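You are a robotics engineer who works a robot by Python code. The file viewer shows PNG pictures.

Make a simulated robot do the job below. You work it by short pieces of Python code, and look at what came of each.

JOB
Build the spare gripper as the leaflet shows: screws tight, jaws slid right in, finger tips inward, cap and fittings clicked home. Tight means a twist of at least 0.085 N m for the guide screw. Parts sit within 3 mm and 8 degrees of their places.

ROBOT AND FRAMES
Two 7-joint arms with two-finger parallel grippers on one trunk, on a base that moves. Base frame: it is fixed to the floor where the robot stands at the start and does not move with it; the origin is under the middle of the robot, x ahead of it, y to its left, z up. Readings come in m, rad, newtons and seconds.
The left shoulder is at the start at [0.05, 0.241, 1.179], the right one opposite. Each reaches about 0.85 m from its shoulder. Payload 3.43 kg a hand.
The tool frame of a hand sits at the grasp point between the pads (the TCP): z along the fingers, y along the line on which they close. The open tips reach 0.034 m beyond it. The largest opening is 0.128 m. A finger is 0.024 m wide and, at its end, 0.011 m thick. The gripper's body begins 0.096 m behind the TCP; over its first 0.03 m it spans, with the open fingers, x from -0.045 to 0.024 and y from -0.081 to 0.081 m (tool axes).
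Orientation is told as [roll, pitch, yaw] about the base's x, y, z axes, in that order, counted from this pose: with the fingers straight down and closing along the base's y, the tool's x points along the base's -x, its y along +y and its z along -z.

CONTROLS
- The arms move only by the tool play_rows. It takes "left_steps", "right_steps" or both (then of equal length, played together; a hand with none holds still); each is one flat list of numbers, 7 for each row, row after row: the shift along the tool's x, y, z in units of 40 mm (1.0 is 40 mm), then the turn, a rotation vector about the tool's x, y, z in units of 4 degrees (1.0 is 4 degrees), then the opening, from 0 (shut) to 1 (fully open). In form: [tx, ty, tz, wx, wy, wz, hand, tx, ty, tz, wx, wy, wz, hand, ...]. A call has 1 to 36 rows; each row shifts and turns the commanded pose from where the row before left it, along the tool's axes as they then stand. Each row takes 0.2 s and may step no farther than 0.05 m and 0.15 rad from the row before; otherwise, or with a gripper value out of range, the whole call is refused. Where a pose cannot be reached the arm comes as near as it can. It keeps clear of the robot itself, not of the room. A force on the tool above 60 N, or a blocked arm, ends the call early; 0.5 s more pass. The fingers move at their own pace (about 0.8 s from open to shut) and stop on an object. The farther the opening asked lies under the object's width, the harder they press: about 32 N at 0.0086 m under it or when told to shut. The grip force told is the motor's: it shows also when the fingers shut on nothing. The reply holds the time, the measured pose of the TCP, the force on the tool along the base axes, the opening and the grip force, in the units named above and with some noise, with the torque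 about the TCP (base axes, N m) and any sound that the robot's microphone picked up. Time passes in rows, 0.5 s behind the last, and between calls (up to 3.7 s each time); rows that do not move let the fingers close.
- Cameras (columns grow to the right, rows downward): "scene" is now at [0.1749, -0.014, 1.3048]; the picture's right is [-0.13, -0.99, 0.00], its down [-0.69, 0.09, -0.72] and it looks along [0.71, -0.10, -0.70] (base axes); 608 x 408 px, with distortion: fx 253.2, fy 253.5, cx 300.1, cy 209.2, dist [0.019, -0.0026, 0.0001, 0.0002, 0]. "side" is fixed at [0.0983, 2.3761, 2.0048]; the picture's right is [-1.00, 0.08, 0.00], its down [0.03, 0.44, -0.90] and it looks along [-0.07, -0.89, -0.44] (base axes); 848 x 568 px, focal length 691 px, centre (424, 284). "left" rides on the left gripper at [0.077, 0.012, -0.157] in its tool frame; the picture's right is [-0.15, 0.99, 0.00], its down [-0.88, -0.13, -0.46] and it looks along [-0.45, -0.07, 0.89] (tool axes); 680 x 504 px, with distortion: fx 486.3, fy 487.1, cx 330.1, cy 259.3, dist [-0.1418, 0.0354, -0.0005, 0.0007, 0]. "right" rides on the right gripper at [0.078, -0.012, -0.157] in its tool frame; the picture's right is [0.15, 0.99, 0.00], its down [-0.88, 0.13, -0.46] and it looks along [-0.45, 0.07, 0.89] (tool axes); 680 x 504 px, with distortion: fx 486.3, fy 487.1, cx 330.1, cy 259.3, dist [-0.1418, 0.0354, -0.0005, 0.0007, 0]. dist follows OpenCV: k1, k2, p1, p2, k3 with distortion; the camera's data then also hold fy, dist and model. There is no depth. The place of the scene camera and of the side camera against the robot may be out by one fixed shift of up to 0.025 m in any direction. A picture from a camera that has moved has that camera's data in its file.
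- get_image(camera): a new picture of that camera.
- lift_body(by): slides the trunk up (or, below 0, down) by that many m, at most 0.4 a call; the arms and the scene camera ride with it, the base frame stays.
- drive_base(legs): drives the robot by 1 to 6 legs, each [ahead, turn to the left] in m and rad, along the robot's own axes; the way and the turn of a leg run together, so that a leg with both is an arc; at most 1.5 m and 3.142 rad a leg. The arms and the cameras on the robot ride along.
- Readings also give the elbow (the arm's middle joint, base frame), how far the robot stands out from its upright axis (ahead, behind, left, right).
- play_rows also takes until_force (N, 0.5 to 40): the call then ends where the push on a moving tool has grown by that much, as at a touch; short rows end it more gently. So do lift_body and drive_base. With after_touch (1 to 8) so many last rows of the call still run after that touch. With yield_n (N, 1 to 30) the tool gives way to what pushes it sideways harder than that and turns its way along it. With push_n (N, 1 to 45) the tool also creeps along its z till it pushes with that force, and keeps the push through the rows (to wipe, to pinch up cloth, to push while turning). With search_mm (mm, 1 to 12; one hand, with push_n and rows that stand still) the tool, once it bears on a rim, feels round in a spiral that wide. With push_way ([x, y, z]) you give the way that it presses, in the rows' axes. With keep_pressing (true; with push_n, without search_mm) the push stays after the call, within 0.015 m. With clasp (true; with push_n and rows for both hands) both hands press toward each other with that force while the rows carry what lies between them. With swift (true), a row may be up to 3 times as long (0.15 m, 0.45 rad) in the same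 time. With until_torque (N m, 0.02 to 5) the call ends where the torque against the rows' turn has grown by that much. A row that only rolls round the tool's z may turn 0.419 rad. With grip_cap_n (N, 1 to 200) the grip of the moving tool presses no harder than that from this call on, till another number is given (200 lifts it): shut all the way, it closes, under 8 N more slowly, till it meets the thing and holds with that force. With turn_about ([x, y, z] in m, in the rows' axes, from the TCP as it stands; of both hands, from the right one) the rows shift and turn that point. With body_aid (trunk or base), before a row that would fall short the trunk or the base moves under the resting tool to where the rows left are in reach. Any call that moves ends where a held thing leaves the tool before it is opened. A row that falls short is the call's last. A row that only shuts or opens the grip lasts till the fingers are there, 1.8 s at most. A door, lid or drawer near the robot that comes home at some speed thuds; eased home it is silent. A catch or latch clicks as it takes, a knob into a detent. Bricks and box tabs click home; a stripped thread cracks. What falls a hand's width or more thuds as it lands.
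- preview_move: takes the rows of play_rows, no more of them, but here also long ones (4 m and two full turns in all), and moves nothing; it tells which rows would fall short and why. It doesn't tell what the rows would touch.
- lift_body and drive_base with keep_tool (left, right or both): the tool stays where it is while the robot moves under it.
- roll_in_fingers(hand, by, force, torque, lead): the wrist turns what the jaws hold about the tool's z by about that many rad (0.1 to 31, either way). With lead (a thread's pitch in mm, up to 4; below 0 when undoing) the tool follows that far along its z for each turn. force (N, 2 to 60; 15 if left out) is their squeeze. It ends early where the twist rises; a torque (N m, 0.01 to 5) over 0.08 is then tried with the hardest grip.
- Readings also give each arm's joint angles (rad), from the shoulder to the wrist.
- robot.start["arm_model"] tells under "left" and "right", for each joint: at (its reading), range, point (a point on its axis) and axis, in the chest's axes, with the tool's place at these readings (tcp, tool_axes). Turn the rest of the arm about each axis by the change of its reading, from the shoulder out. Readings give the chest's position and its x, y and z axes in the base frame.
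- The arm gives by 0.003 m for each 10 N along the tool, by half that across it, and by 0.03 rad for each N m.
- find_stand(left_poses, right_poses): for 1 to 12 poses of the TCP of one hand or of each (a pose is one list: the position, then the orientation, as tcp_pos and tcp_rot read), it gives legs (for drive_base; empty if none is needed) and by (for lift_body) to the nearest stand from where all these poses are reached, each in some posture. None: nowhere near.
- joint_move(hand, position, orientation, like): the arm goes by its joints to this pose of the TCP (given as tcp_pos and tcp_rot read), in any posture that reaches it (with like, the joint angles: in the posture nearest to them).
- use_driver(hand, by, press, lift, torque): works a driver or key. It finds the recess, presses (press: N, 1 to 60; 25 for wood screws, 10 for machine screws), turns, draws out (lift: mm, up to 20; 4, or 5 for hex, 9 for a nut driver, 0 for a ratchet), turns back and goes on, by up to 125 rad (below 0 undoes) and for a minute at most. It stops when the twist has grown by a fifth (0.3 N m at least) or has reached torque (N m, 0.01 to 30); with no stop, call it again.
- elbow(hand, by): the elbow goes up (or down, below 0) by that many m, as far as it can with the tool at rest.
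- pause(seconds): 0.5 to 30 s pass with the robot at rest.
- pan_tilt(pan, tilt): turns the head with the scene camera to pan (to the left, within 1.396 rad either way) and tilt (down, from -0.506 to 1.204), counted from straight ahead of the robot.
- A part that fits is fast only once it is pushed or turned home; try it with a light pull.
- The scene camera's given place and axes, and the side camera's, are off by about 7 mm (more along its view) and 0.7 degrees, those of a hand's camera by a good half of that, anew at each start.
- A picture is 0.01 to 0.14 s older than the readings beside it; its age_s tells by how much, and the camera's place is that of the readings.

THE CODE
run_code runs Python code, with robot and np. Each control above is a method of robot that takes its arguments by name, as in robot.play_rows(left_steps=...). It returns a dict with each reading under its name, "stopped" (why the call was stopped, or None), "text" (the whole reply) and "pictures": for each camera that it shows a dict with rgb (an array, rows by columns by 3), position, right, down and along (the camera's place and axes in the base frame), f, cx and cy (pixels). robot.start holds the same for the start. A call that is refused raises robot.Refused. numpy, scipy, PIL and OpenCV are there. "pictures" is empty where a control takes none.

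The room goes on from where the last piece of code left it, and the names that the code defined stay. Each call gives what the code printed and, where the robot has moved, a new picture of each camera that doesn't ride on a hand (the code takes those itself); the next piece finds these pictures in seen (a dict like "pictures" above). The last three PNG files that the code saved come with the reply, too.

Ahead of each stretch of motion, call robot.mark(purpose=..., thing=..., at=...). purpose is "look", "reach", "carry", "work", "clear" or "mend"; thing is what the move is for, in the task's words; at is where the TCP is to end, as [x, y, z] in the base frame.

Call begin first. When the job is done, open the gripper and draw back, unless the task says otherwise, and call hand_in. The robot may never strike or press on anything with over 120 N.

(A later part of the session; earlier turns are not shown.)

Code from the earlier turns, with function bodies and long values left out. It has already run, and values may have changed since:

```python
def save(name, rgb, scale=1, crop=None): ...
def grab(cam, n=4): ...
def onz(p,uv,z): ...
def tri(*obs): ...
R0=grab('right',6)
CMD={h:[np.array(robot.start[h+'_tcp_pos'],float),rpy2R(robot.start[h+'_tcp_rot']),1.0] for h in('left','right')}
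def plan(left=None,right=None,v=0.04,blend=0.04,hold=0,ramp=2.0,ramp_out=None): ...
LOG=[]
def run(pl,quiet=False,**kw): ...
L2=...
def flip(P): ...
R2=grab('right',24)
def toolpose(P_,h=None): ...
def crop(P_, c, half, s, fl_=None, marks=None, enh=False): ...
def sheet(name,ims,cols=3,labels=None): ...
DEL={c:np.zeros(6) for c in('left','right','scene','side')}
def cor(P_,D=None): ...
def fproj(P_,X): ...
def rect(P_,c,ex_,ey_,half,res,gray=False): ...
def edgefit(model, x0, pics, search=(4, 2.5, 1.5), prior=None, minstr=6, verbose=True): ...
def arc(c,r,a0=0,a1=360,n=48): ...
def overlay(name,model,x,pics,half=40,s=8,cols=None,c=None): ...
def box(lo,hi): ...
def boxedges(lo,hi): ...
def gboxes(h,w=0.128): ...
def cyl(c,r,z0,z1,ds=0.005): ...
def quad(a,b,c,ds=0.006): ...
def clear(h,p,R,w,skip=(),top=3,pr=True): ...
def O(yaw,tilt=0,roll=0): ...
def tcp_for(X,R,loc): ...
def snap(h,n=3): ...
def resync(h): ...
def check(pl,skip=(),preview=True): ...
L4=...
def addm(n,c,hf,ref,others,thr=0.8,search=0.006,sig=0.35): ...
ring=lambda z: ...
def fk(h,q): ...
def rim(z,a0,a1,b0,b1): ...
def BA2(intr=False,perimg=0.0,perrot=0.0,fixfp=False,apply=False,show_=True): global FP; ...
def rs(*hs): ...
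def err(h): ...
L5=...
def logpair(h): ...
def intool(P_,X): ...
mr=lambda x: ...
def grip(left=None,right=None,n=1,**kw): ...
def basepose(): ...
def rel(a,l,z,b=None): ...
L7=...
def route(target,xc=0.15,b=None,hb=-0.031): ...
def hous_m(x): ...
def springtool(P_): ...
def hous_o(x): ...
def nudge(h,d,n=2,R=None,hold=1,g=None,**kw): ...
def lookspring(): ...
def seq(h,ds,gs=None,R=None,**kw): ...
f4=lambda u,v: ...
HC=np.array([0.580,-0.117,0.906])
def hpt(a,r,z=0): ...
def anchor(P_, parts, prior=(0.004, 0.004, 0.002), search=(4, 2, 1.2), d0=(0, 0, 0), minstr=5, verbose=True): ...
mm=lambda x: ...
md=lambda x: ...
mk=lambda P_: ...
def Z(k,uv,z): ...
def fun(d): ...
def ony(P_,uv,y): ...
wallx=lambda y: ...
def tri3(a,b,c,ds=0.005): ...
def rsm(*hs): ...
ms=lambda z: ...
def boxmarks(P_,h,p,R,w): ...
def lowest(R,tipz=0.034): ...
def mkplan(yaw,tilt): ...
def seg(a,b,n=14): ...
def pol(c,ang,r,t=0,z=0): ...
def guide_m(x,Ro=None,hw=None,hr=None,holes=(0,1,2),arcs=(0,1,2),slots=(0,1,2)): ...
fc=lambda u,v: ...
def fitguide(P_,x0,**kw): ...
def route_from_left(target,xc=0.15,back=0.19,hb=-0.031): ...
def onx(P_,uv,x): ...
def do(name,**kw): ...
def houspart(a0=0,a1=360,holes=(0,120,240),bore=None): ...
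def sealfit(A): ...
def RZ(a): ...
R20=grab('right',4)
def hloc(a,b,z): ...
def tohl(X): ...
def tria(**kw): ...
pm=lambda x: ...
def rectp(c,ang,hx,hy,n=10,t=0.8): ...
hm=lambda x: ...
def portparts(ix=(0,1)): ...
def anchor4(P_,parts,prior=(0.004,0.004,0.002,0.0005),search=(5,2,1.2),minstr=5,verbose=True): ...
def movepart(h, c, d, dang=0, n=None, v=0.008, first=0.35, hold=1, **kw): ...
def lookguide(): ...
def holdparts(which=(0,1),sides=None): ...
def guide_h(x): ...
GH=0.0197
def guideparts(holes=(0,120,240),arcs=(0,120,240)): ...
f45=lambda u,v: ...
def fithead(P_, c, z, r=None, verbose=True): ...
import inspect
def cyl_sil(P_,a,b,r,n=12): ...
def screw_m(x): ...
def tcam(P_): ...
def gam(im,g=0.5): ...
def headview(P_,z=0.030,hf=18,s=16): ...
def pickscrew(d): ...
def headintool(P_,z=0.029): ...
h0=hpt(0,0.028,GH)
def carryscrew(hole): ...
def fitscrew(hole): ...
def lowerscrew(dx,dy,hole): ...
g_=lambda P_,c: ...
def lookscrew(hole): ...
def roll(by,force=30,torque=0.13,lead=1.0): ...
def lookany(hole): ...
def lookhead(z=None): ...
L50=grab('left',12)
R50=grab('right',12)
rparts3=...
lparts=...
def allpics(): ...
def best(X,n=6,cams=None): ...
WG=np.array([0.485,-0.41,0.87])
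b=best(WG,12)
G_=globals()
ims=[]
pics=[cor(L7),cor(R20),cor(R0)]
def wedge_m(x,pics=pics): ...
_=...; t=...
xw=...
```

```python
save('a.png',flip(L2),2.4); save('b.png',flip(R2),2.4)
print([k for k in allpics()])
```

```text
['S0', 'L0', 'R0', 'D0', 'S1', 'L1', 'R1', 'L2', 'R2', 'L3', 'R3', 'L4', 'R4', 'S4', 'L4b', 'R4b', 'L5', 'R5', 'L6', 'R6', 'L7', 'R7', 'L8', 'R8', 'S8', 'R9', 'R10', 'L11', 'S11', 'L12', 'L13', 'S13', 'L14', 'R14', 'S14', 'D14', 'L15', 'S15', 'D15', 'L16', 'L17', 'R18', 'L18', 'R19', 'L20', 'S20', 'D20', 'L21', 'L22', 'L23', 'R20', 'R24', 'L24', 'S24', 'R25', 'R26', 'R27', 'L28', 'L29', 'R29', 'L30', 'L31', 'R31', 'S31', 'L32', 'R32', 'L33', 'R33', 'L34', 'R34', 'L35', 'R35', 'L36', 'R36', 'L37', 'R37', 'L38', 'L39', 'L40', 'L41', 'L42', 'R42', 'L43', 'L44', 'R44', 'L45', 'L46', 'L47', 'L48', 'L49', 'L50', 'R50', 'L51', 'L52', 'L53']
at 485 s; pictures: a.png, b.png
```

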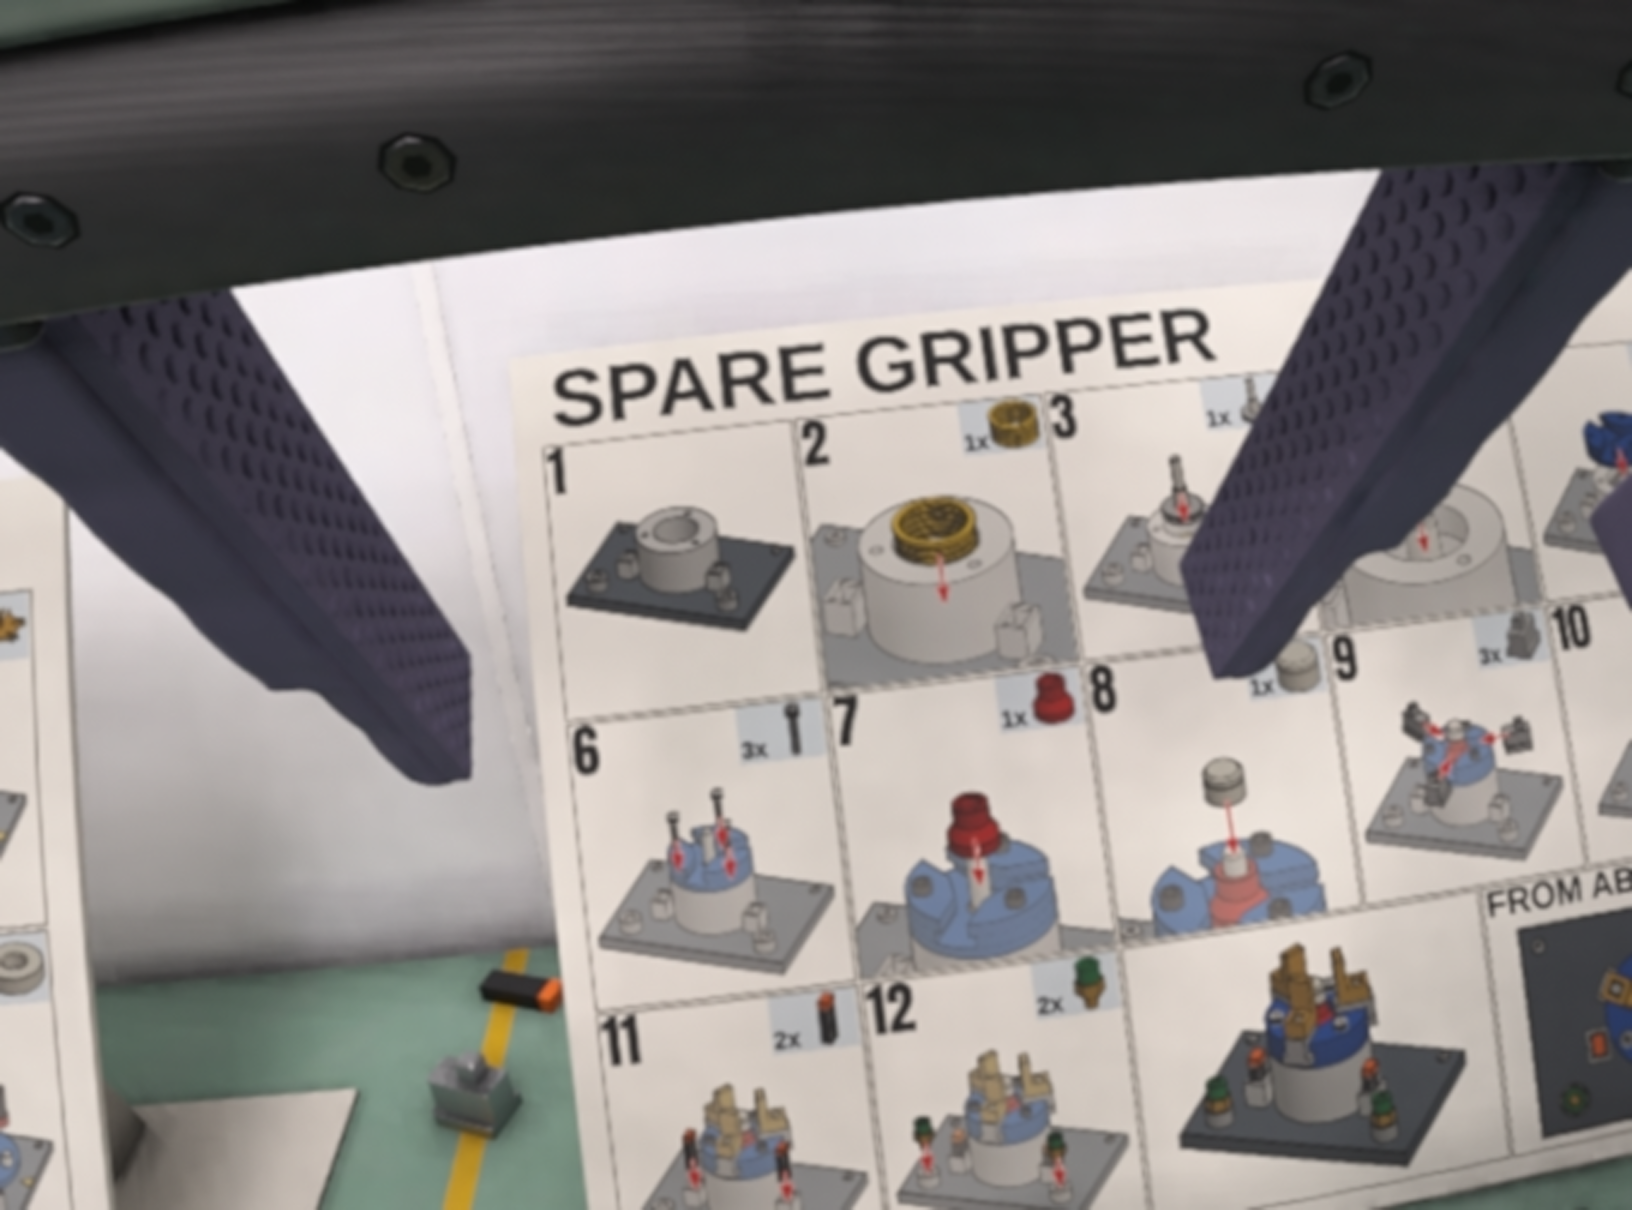

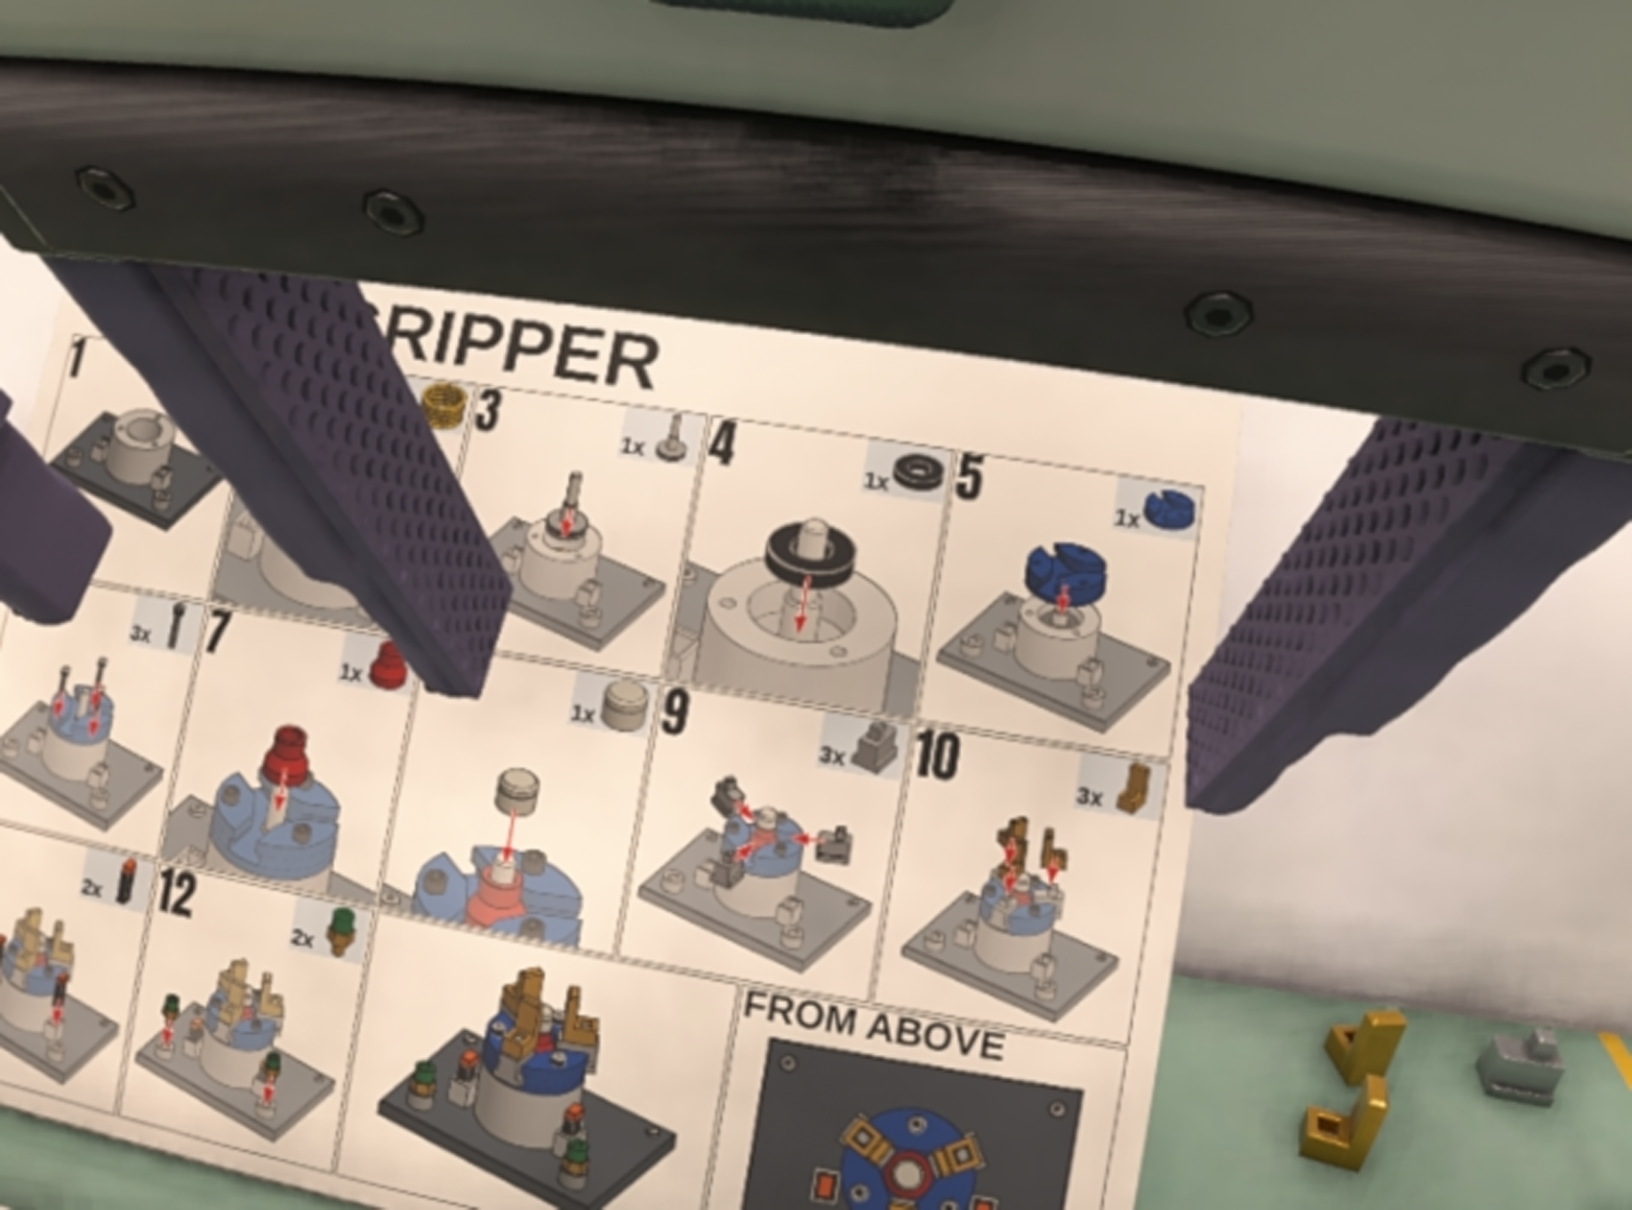

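```python
WG=np.array([0.4913,-0.4153,0.874])
rsm('right'); p,R,g1=CMD['left']; pr_,Rr_,gr=CMD['right']
robot.mark(purpose='reach',thing='red wedge',at=(WG+[0,0,0.028]).round(4).tolist())
pl=plan(left=[(p+[0,0,0.045],R,g1),(np.array([0.60,-0.04,1.02]),O(99,22),0.2),(np.array([0.585,0.02,0.995]),O(99,55),0.3)],
        right=[(np.array([0.497,-0.385,0.975]),O(-97,18),0.3),(WG+[0,0,0.058],O(-91,0),0.3)],v=0.04,blend=0.02)
if check(pl,skip=('housing',)): r=run(pl)
R54=grab('right',8); Q=cor(R54); pt,Rt=toolpose(R54)
def redguess(Q,z):
    c=fproj(Q,WG)[0]; im=Q['rgb'].astype(float); m=(im[...,0]>1.8*im[...,1])&(im[...,0]>40); dk=m&(im[...,0]<110)&(im[...,1]<20)
    yy,xx=np.nonzero(dk); k=np.hypot(xx-c[0],yy-c[1])<25; return onz(Q,(xx[k].mean(),yy[k].mean()),z)
t=redguess(Q,0.874); print(t)
m=lambda x:wedge_m([x[0],x[1],x[2],0.00893,0.00533,x[2]-0.0225,0.01275],[Q])
xw=edgefit(m,[t[0],t[1],0.874],[Q],search=(5,2,1.2),prior=[1,1,0.001]); print((xw-pt)*1e3)
overlay('a.png',m,xw,[Q],half=70,s=6)
```

```text
left 12 rows; min clearance [(1.3, 'rod', 4, 0), (14.7, 'rod', 4, 1), (29.5, 'rod', 4, 2)]
right 12 rows; min clearance [(999, '', 0, 0), (999, '', 0, 1), (999, '', 0, 2)]
left hand would fall short: row 11, 12 (row 11: joint 4 at its end (1 is at the shoulder); short by 0.01 m and 0.07 rad; the last pose is in reach with the trunk moved by -0.15 m; with body_aid the robot looks for a place from which the rows are in reach)
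code111:10: RuntimeWarning: Mean of empty slice.
  yy,xx=np.nonzero(dk); k=np.hypot(xx-c[0],yy-c[1])<25; return onz(Q,(xx[k].mean(),yy[k].mean()),z)
numpy/_core/_methods.py:144: RuntimeWarning: invalid value encountered in scalar divide
  ret = ret.dtype.type(ret / rcount)
[nan nan nan]
Traceback (most recent call last):
  File "code111", line 13, in <module>
    xw=edgefit(m,[t[0],t[1],0.874],[Q],search=(5,2,1.2),prior=[1,1,0.001]); print((xw-pt)*1e3)
  File "code18", line 22, in edgefit
    so=least_squares(fun,x,loss='cauchy',f_scale=1.0,x_scale=0.001); x=so.x
ValueError: Initial guess is outside of provided bounds
at 485 s; pictures: scene, side
```

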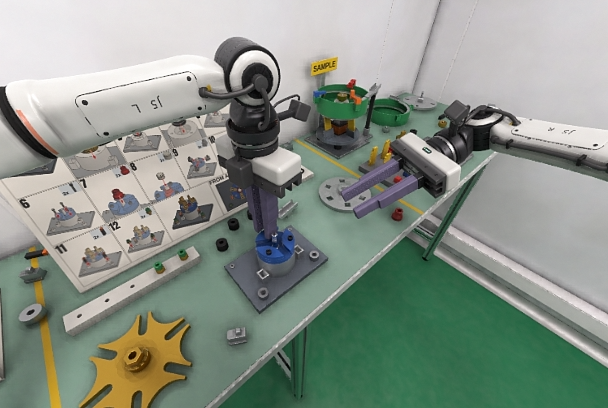

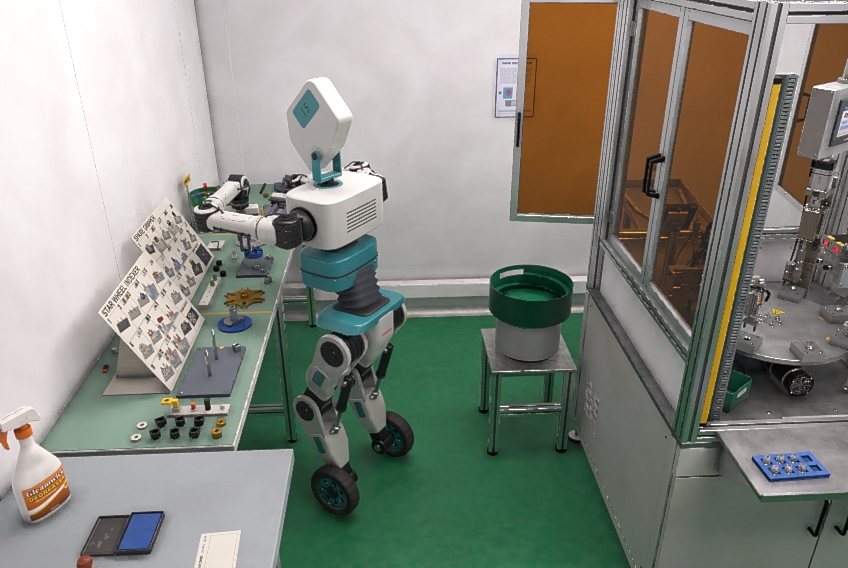

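```python
pl=plan(left=[(p+[0,0,0.045],R,g1),(np.array([0.63,-0.05,1.02]),O(88,22),0.2),(np.array([0.635,0.0,0.995]),O(68,52),0.3)],
        right=[(np.array([0.497,-0.385,0.975]),O(-97,18),0.3),(WG+[0,0,0.058],O(-91,0),0.3)],v=0.04,blend=0.02)
if check(pl,skip=('housing',)):
    r=run(pl); print(r['left_elbow'],r['right_elbow'])
    R54=grab('right',8); Q=cor(R54); pt,Rt=toolpose(R54)
    t=redguess(Q,0.874); print(t)
    m=lambda x:wedge_m([x[0],x[1],x[2],0.00893,0.00533,x[2]-0.0225,0.01275],[Q])
    xw=edgefit(m,[t[0],t[1],0.874],[Q],search=(5,2,1.2),prior=[1,1,0.001]); print((xw-pt)*1e3)
    overlay('a.png',m,xw,[Q],half=70,s=6)
```

```text
left 12 rows; min clearance [(1.3, 'rod', 4, 0), (17.1, 'rod', 4, 1), (30.9, 'rod', 4, 2)]
right 12 rows; min clearance [(999, '', 0, 0), (999, '', 0, 1), (999, '', 0, 2)]
every row is in reach
left pos [ 0.6358 -0.0002  0.9937] rpy [ 0.3 52.1 68.5] err mm [ 0.8 -0.2 -1.3] F [0.3, 0.4, -0.6] T [0.0, -0.02, -0.04] w 0.038 gf 0.1
right pos [ 0.4917 -0.4149  0.9331] rpy [ -0.2   0.1 -91.2] err mm [0.4 0.4 1.1] F [-0.4, -0.7, 0.8] T [-0.03, 0.04, 0.03] w 0.0381 gf 0.0
  t 487.5 stopped: None | base [0.2003, 0.1547, -0.619] chest z 1.1736 ["left joints allow a turn about the tool's z of: [2.269, -3.665]", "right joints allow a turn about the tool's z of: [4.712, -1.222]", 'stops so far: 2']
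[0.6537, 0.4661, 1.1113] [0.202, -0.3628, 1.2248]
[ 0.4909 -0.4173  0.874 ]
fit [0.49108, -0.41574, 0.87386] sd(mm) [0.07 0.18 0.53] n 68 med px 0.15
[  1.6158  -0.775  -59.4714]
at 488 s; pictures: scene, side, a.png
```

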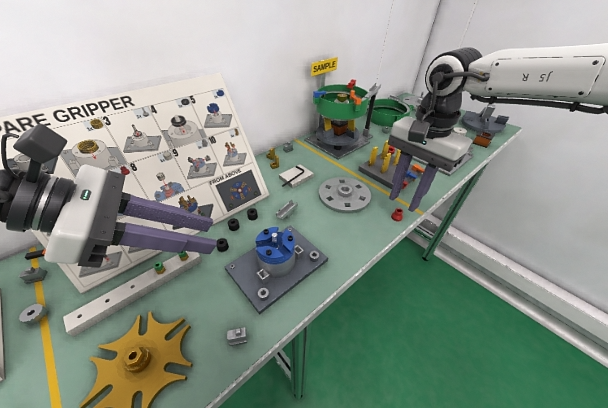

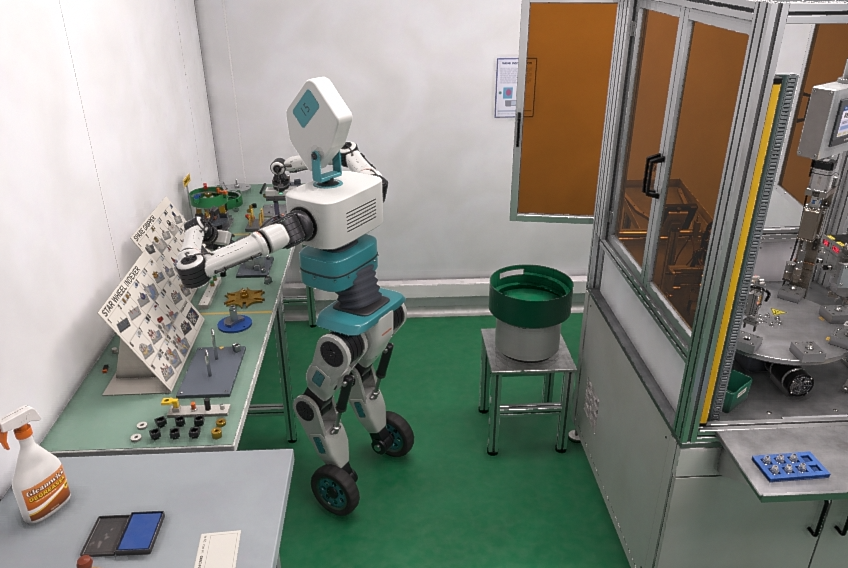

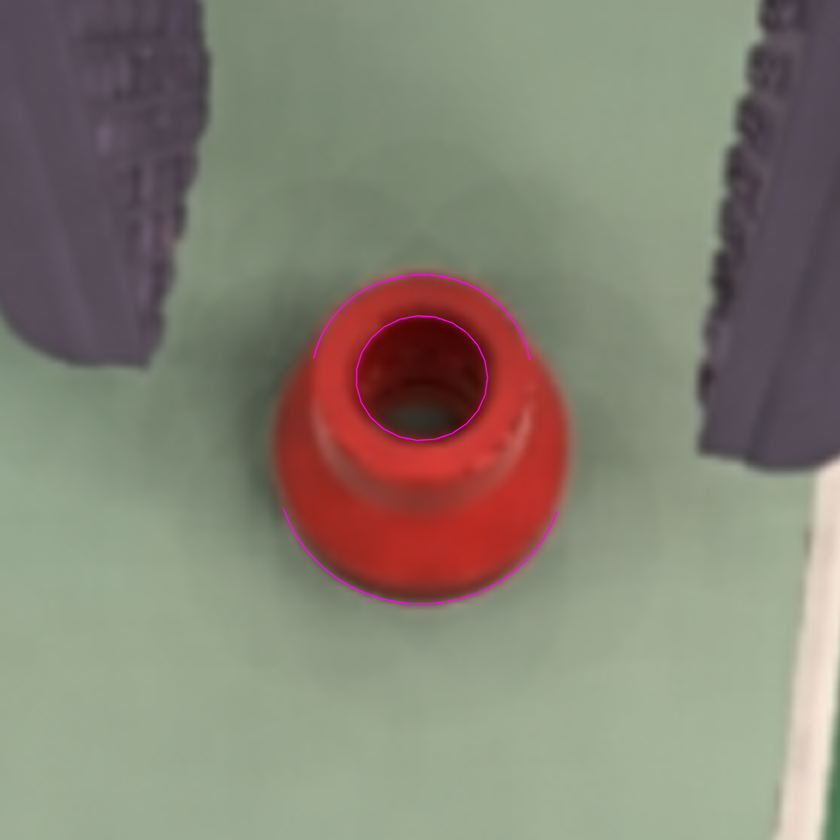

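```python
p0,R,g=CMD['right']; p0=p0.copy(); d=np.array([0.0016,-0.0008,-0.0311]); pg=p0+d; gs=0.027/0.128
robot.mark(purpose='reach',thing='red wedge',at=pg.round(4).tolist())
r=run({'right':[(p0+d*[0.6,0.6,0.25],R,gs),(p0+d*[1,1,0.65],R,gs),(p0+d*[1,1,0.92],R,gs),(pg,R,gs),(pg,R,0)]},grip_cap_n=20)
R55=grab('right',8); Q=tcam(R55)
mw=lambda x:[(arc((x[0],x[1],x[2]),0.00533,n=24),),(arc((x[0],x[1],x[2]),0.00893,130,230,n=16),),(arc((x[0],x[1],x[2]+0.0225),0.01275,-40,40,n=16),)]
xt=edgefit(mw,[0,0,0.028],[Q],search=(4,2,1.2),prior=[1,1,0.001]); overlay('a.png',mw,xt,[Q],half=70,s=6)
if 0.016<r['right_gripper_width']<0.019:
    robot.mark(purpose='carry',thing='red wedge',at=[0.58,-0.117,0.965])
    tgt=HC+[0,0,0.040+0.023+0.028+0.005]
    pl=plan(right=[(pg+[0.003,0.008,0.06],R,0),(np.array([0.555,-0.20,1.02]),R,0),(tgt+[0,-0.004,0.018],R,0),(tgt,R,0)],v=0.035,blend=0.025,ramp=2.5)
    if check(pl,skip=('housing',)): r=run(pl)
    R56=grab('right',10); L56=grab('left',10)
    save('b.png',np.hstack([flip(R56),L56['rgb']]),1.2)
```

```text
right pos [ 0.4936 -0.4166  0.9006] rpy [ -0.2   0.1 -90.7] err mm [ 0.7 -0.5 -0.3] F [0.9, -0.3, -0.1] T [0.02, 0.02, 0.03] w 0.0172 gf 18.3
  t 489.9 stopped: None | base [0.2003, 0.1547, -0.619] chest z 1.1735 ["right joints allow a turn about the tool's z of: [4.712, -1.222]", 'stops so far: 2']
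fit [0.0002, 0.00021, 0.02831] sd(mm) [0.22 0.11 0.57] n 42 med px 0.16
right 14 rows; min clearance [(21.0, 'rod', 4, 13), (27.5, 'rod', 4, 12), (39.0, 'rod', 4, 11)]
every row is in reach
right pos [ 0.5803 -0.1166  1.0015] rpy [ -0.2   0.2 -90.8] err mm [ 0.3  0.4 -0.5] F [0.3, -0.6, -0.2] T [0.02, 0.03, 0.02] w 0.017 gf 18.3
  t 493.1 stopped: None | base [0.2003, 0.1547, -0.619] chest z 1.1731 ["right joints allow a turn about the tool's z of: [4.363, -2.094]", 'stops so far: 2']
at 493 s; pictures: scene, side, a.png, b.png
```

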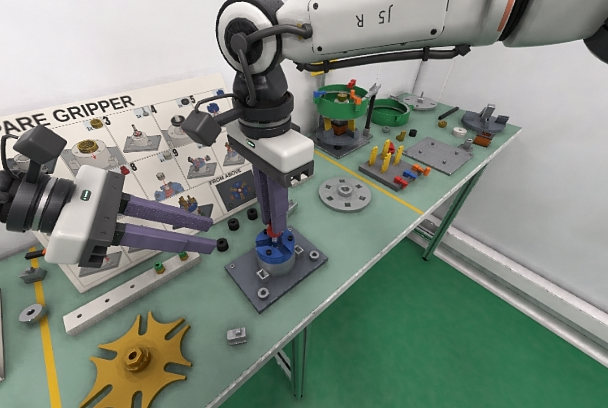

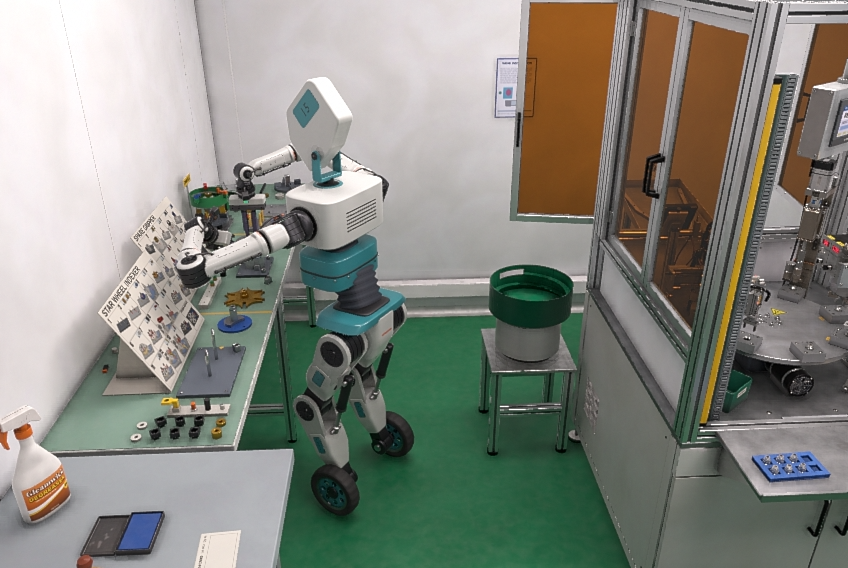

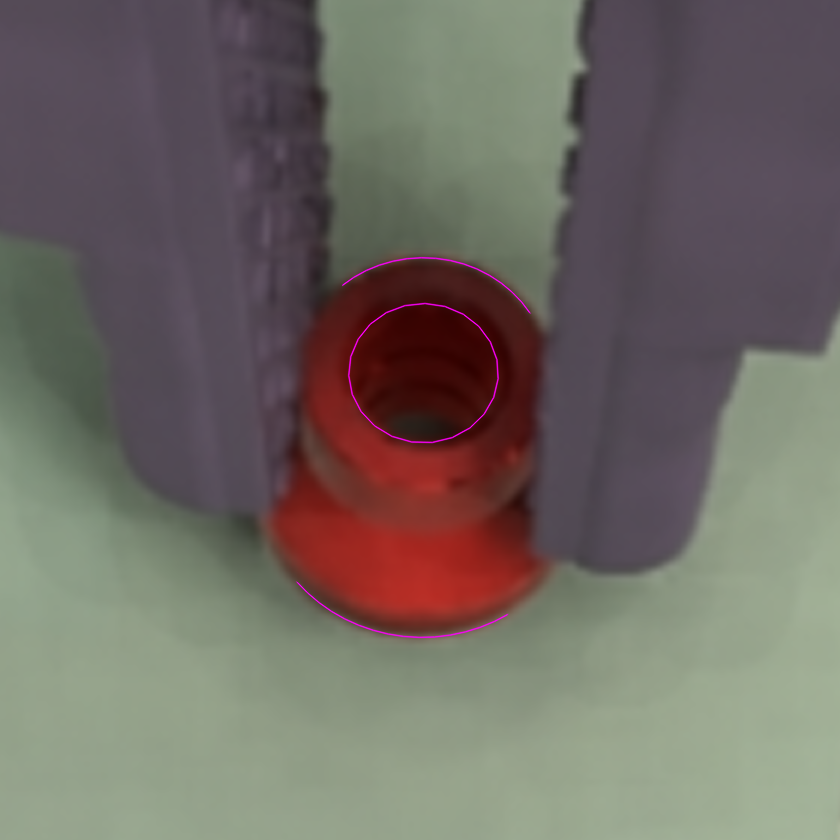

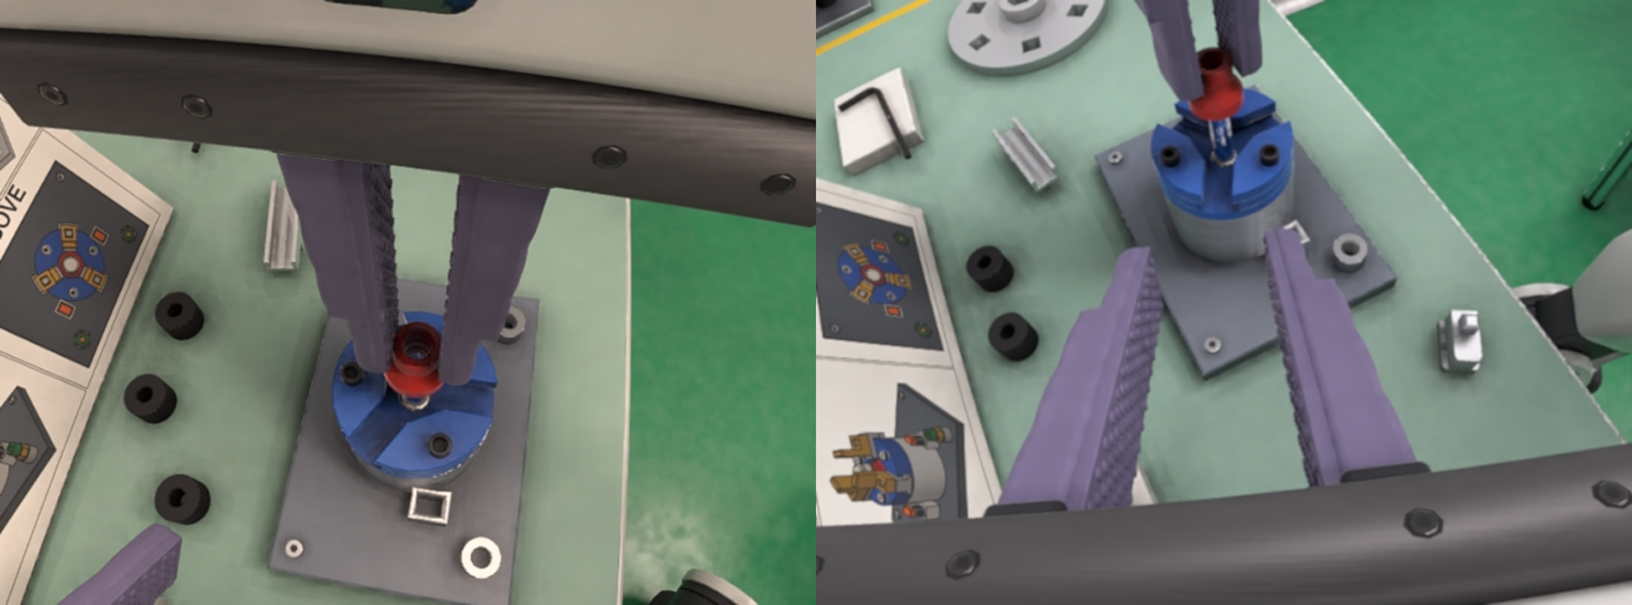

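```python
rp=[(arc(HC+[0,0,GH],0.0358,80,160,20),),(arc(HC+[0,0,GH],0.0358,-30,40,20),)]+portparts((0,))+holdparts((0,))
AR=anchor4(R56,rp,prior=(0.004,0.004,0.003,0.0003),search=(6,3,1.2)); print('tool',(AR['tool'][0]-HC)*1e3)
Q=tcam(R56); xt=edgefit(mw,[0,0,0.028],[Q],search=(4,2,1.2),prior=[1,1,0.0005])
print('wedge top',(AR['tool'][0]+AR['tool'][1]@xt-HC)*1e3,'bottom',(AR['tool'][0]+AR['tool'][1]@(xt+[0,0,0.0225])-HC)*1e3)
lp=[(arc(HC+[0,0,GH],0.0358,-40,10,16),),(arc(HC+[0,0,GH],0.0358,120,165,16),),(arc(HC+[0,0,GH],0.0358,200,225,10),)]+portparts((0,))
AL=anchor4(L56,lp,prior=(0.004,0.004,0.003,0.0002),search=(6,3,1.2))
# rod top from earlier anchored pictures
A50=anchor4(L50,lparts,prior=(0.004,0.004,0.003,0.0003),search=(7,3,1.2),verbose=False); A50r=anchor4(R50,rparts3,prior=(0.004,0.004,0.003,0.0003),search=(4,2,1.2),verbose=False)
def rod_m(x,pp):
    out=[]
    for i,P_ in enumerate(pp): out+=[(q,[i]) for q in cyl_sil(P_,(x[0],x[1],HC[2]+0.026),(x[0],x[1],HC[2]+0.036),x[2])]
    return out
wb=AR['tool'][0]+AR['tool'][1]@(xt+[0,0,0.0225])
ims=[crop(R56,fproj(AR,HC+[0,0,0.02])[0],(130,130),3,marks=[fproj(AR,q[0]) for q in rp])[0],crop(L56,fproj(AL,HC+[0,0,0.02])[0],(98,98),4,fl_=False,marks=[fproj(AL,q[0]) for q in lp]+[fproj(AL,arc(wb,0.01275))]+[fproj(AL,q) for q in cyl_sil(AL,HC+[0,0,0.01],HC+[0,0,0.04],0.005)])[0]]
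ims+=[crop(P_,fproj(P_,HC+[0,0,0.03])[0],(32,32),12,fl_=False,marks=[fproj(P_,arc(HC+[0,0,0.039],0.005))]+[fproj(P_,q) for q in cyl_sil(P_,HC+[0,0,0.01],HC+[0,0,0.039],0.005)])[0] for P_ in (A50,A50r)]
sheet('a.png',ims,2)
```

```text
fit [0.00013, -0.00102, 0.00031, -0.0005] sd(mm) [0.08 0.06 0.4  0.17] n 115 med px 0.28
tool [-0.5989 -0.7214 94.8936]
fit [0.00054, 0.00022, 0.02768] sd(mm) [0.21 0.12 0.54] n 42 med px 0.21
wedge top [-0.3458 -0.0666 67.2193] bottom [-0.3221  0.0269 44.7195]
fit [-0.00055, 0.00108, -0.00151, 0.00013] sd(mm) [0.11 0.22 0.27 0.18] n 78 med px 0.24
at 493 s; pictures: a.png
```

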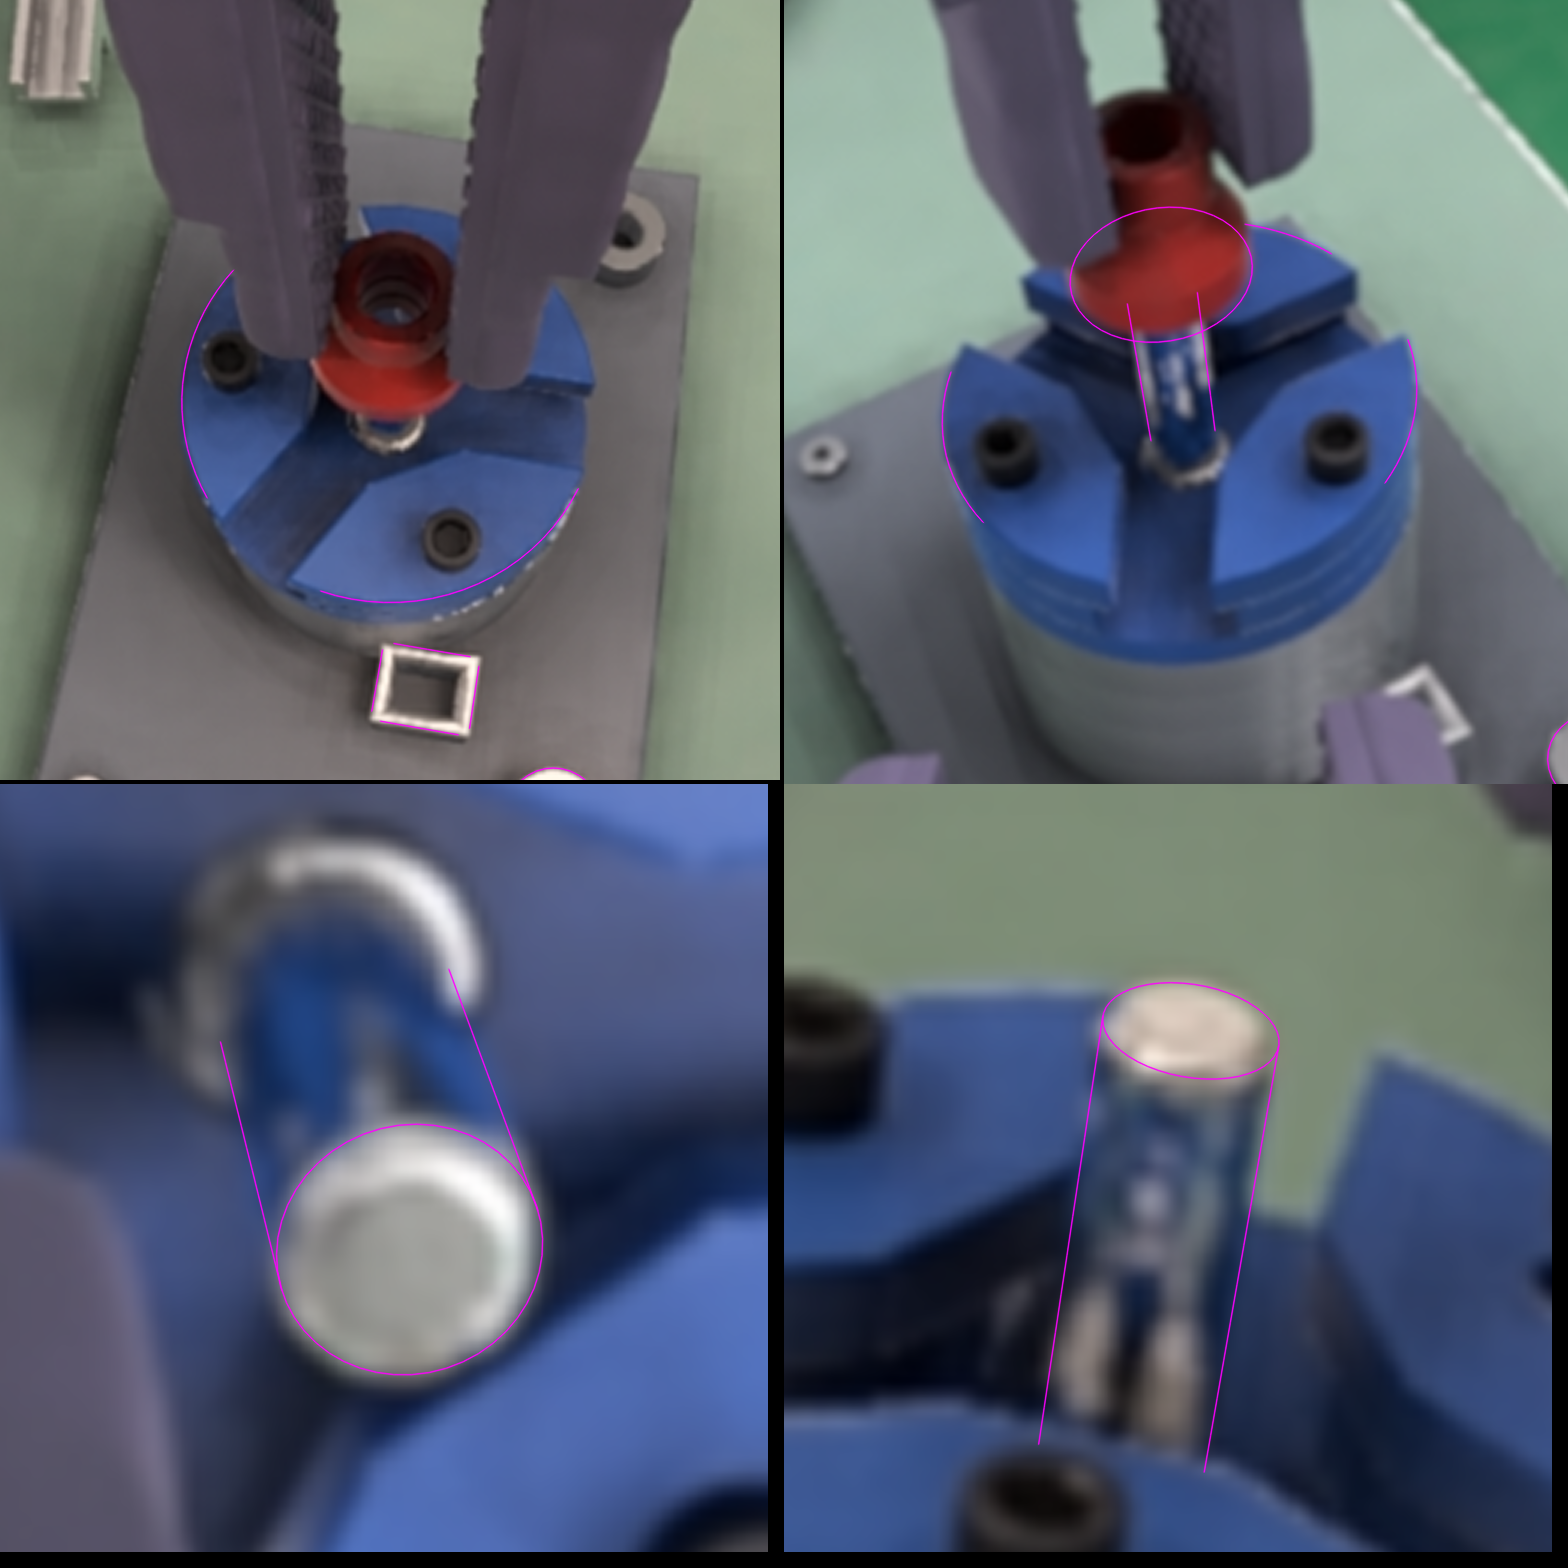

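```python
robot.mark(purpose='carry',thing='red wedge',at=[0.58,-0.117,0.964])
zs=[0.002,0.0045,0.007,0.011,0.016,0.021,0.026,0.030,0.033,0.035,0.0365,0.0378,0.039,0.040,0.041]
r=seq('right',[(0.0003,0,-z) for z in zs],until_force=4)
R57=grab('right',8); L57=grab('left',8)
AR=anchor4(R57,rp,prior=(0.004,0.004,0.003,0.0003),search=(6,3,1.2)); print('tool',(AR['tool'][0]-HC)*1e3)
sheet('a.png',[crop(R57,fproj(AR,HC+[0,0,0.02])[0],(130,130),3,marks=[fproj(AR,q[0]) for q in rp])[0],crop(L57,fproj(AL,HC+[0,0,0.02])[0],(65,65),6,fl_=False)[0]],2)
```

```text
right pos [ 0.5797 -0.1167  0.9633] rpy [ -0.2   0.2 -90.8] err mm [-0.6  0.3  2.3] F [-0.4, 0.2, -0.7] T [0.01, 0.02, -0.01] w 0.017 gf 18.6
  t 496.8 stopped: stopped in row 15 (right hand): the force on the tool changed by as much as was asked; the commanded pose now lies on the row's line, as far along as the tool got | base [0.2003, 0.1547, -0.619] chest z 1.1731 ["right joints allow a turn about the tool's z of: [4.363, -2.094]", 'stops so far: 2', "stopped in row 15 (right hand): the force on the tool changed by as much as was asked; the commanded pose now lies on the row's line, as far along as the tool got"]
fit [-0.0009, 0.00024, 0.00211, -0.00025] sd(mm) [0.06 0.05 0.29 0.14] n 105 med px 0.22
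tool [ 0.0672 -0.9349 56.2945]
at 497 s; pictures: scene, side, a.png
```

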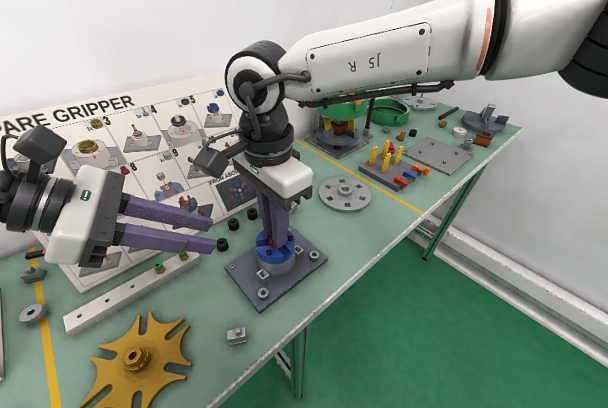

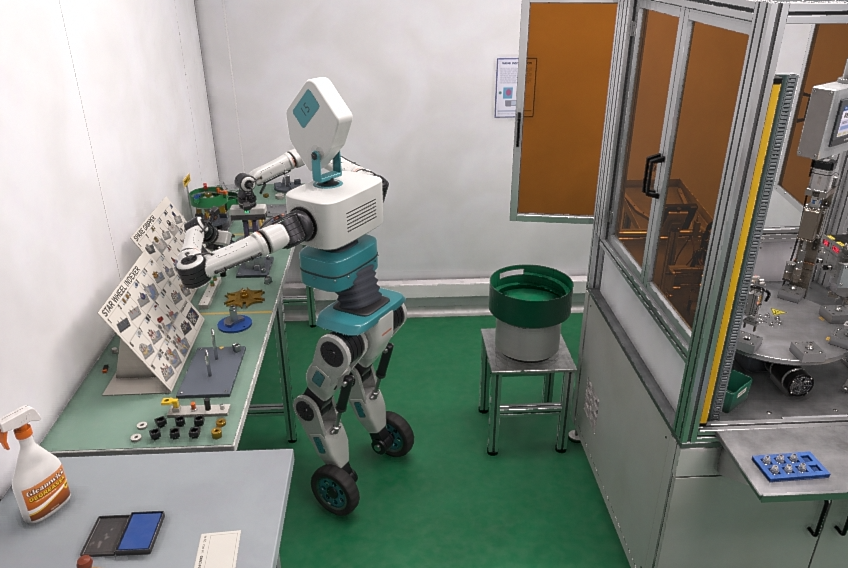

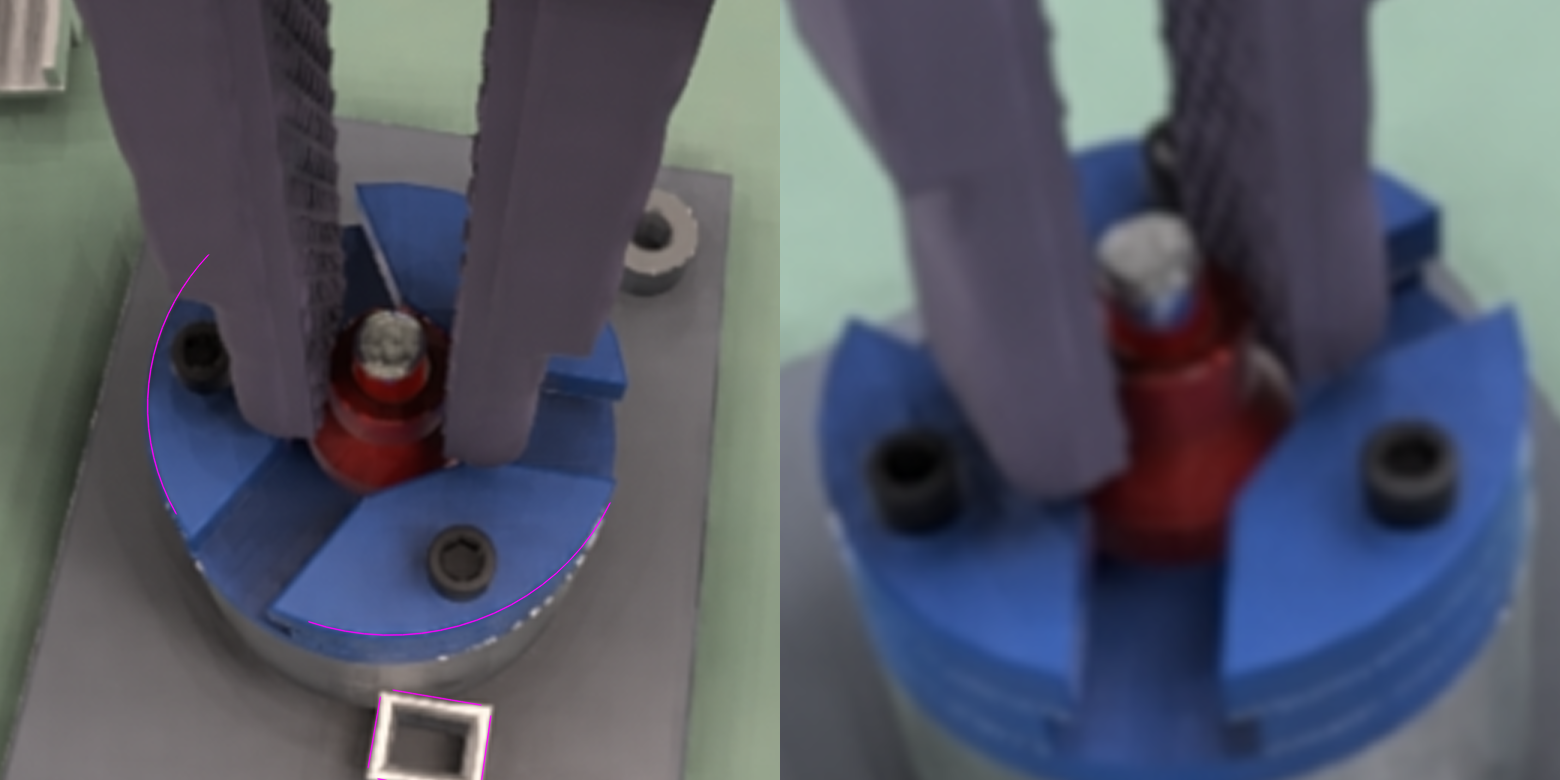

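```python
am=robot.start['arm_model']
import pprint; pprint.pprint(am['left'],width=170)
print([ (l.get('robot x, y, heading')) for i,l in enumerate(LOG) if i==0 or l.get('robot x, y, heading')!=LOG[i-1].get('robot x, y, heading')])
```

```text
{'at': [2.00224, 0.57509, -1.1849, 2.05076, -0.92677, 1.90433, -1.47952],
 'axis': [[0.0, -1.0, 0.0],
          [-0.4182, 0.0, 0.9083],
          [-0.7622, -0.5439, -0.351],
          [0.5735, -0.3159, -0.7559],
          [0.0856, 0.9407, -0.3282],
          [0.9959, -0.0909, -0.0008],
          [0.0009, 0.0008, 1.0]],
 'point': [[0.05, 0.1768, 0.0],
           [0.05, 0.2412, 0.0],
           [0.1209, 0.2917, 0.0326],
           [0.2923, 0.3942, 0.1199],
           [0.3004, 0.3064, 0.1627],
           [0.2829, 0.1145, 0.2296],
           [0.2829, 0.1144, 0.1746]],
 'range': [[-1.15192, 2.96706], [-0.40143, 2.56563], [-2.56563, 2.56563], [0.03491, 2.51327], [-2.86234, 2.86234], [-2.00713, 2.00713], [-3.00197, 3.00197]],
 'slides': [False, False, False, False, False, False, False],
 'tcp': [0.2827, 0.1143, -0.0064],
 'tool_axes': [[-1.0, -0.0002, 0.0009], [-0.0002, 1.0, -0.0008], [-0.0009, -0.0008, -1.0]]}
[[0.2149, -0.0015, 0.001], [0.217, 0.002, -0.003], [0.2411, -0.5801, -0.04], [0.2412, -0.5801, -0.04], [0.2127, -0.0618, 0.074], [0.2561, 0.6767, -0.008], [0.256, 0.6767, -0.006], [0.1263, 0.0237, -1.62], [0.2, 0.1549, -0.619], [0.2003, 0.1547, -0.619]]
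at 497 s; pictures: none, as the robot has not moved
```

```python
CAP=np.array([0.929,0.476,0.86]); print(best(CAP,12))
for k in ['L3','L4','L4b','L5','L6','L11','L12','L13','L14','L15','L16','L17','R3','R4','R4b','R5','R14','R18']: print(k,G_[k]['position'].round(3),G_[k]['along'].round(2))
save('a.png',L4['rgb'],2.3); save('b.png',L5['rgb'],2.3)
```

```text
[(1.59, 'L1'), (1.92, 'L0'), (2.75, 'S14'), (2.75, 'S15'), (3.37, 'S1'), (3.43, 'D0'), (3.43, 'D14'), (3.43, 'D15'), (3.43, 'D20'), (3.5, 'S11'), (3.5, 'S13'), (3.5, 'S8')]
L3 [ 0.572 -0.485  1.184] [ 0.92 -0.1  -0.39]
L4 [ 0.801 -0.514  1.142] [ 0.07  0.45 -0.89]
L4b [ 0.801 -0.514  1.142] [ 0.07  0.45 -0.89]
L5 [ 0.801 -0.512  1.085] [ 0.06  0.45 -0.89]
L6 [ 0.801 -0.512  1.086] [ 0.06  0.45 -0.89]
L11 [ 0.577 -0.196  1.151] [ 0.01  0.45 -0.89]
L12 [ 0.578 -0.193  1.119] [ 0.01  0.45 -0.89]
L13 [ 0.578 -0.193  1.119] [ 0.01  0.45 -0.89]
L14 [0.621 0.857 1.217] [-0.02  0.3  -0.95]
L15 [0.874 0.839 1.122] [ 0.12 -0.41 -0.9 ]
L16 [0.888 0.726 1.078] [-0.02  0.27 -0.96]
L17 [0.888 0.727 1.055] [-0.03  0.27 -0.96]
R3 [ 0.561 -0.734  1.184] [ 0.92  0.02 -0.39]
R4 [ 0.829 -0.764  1.128] [ 0.08  0.09 -0.99]
R4b [ 0.829 -0.764  1.128] [ 0.08  0.09 -0.99]
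R5 [ 0.84  -0.735  1.072] [ 0.09  0.09 -0.99]
R14 [0.585 0.381 1.205] [ 0.06 -0.1  -0.99]
R18 [0.783 0.804 1.106] [-0.05 -0.06 -1.  ]
at 497 s; pictures: a.png, b.png
```

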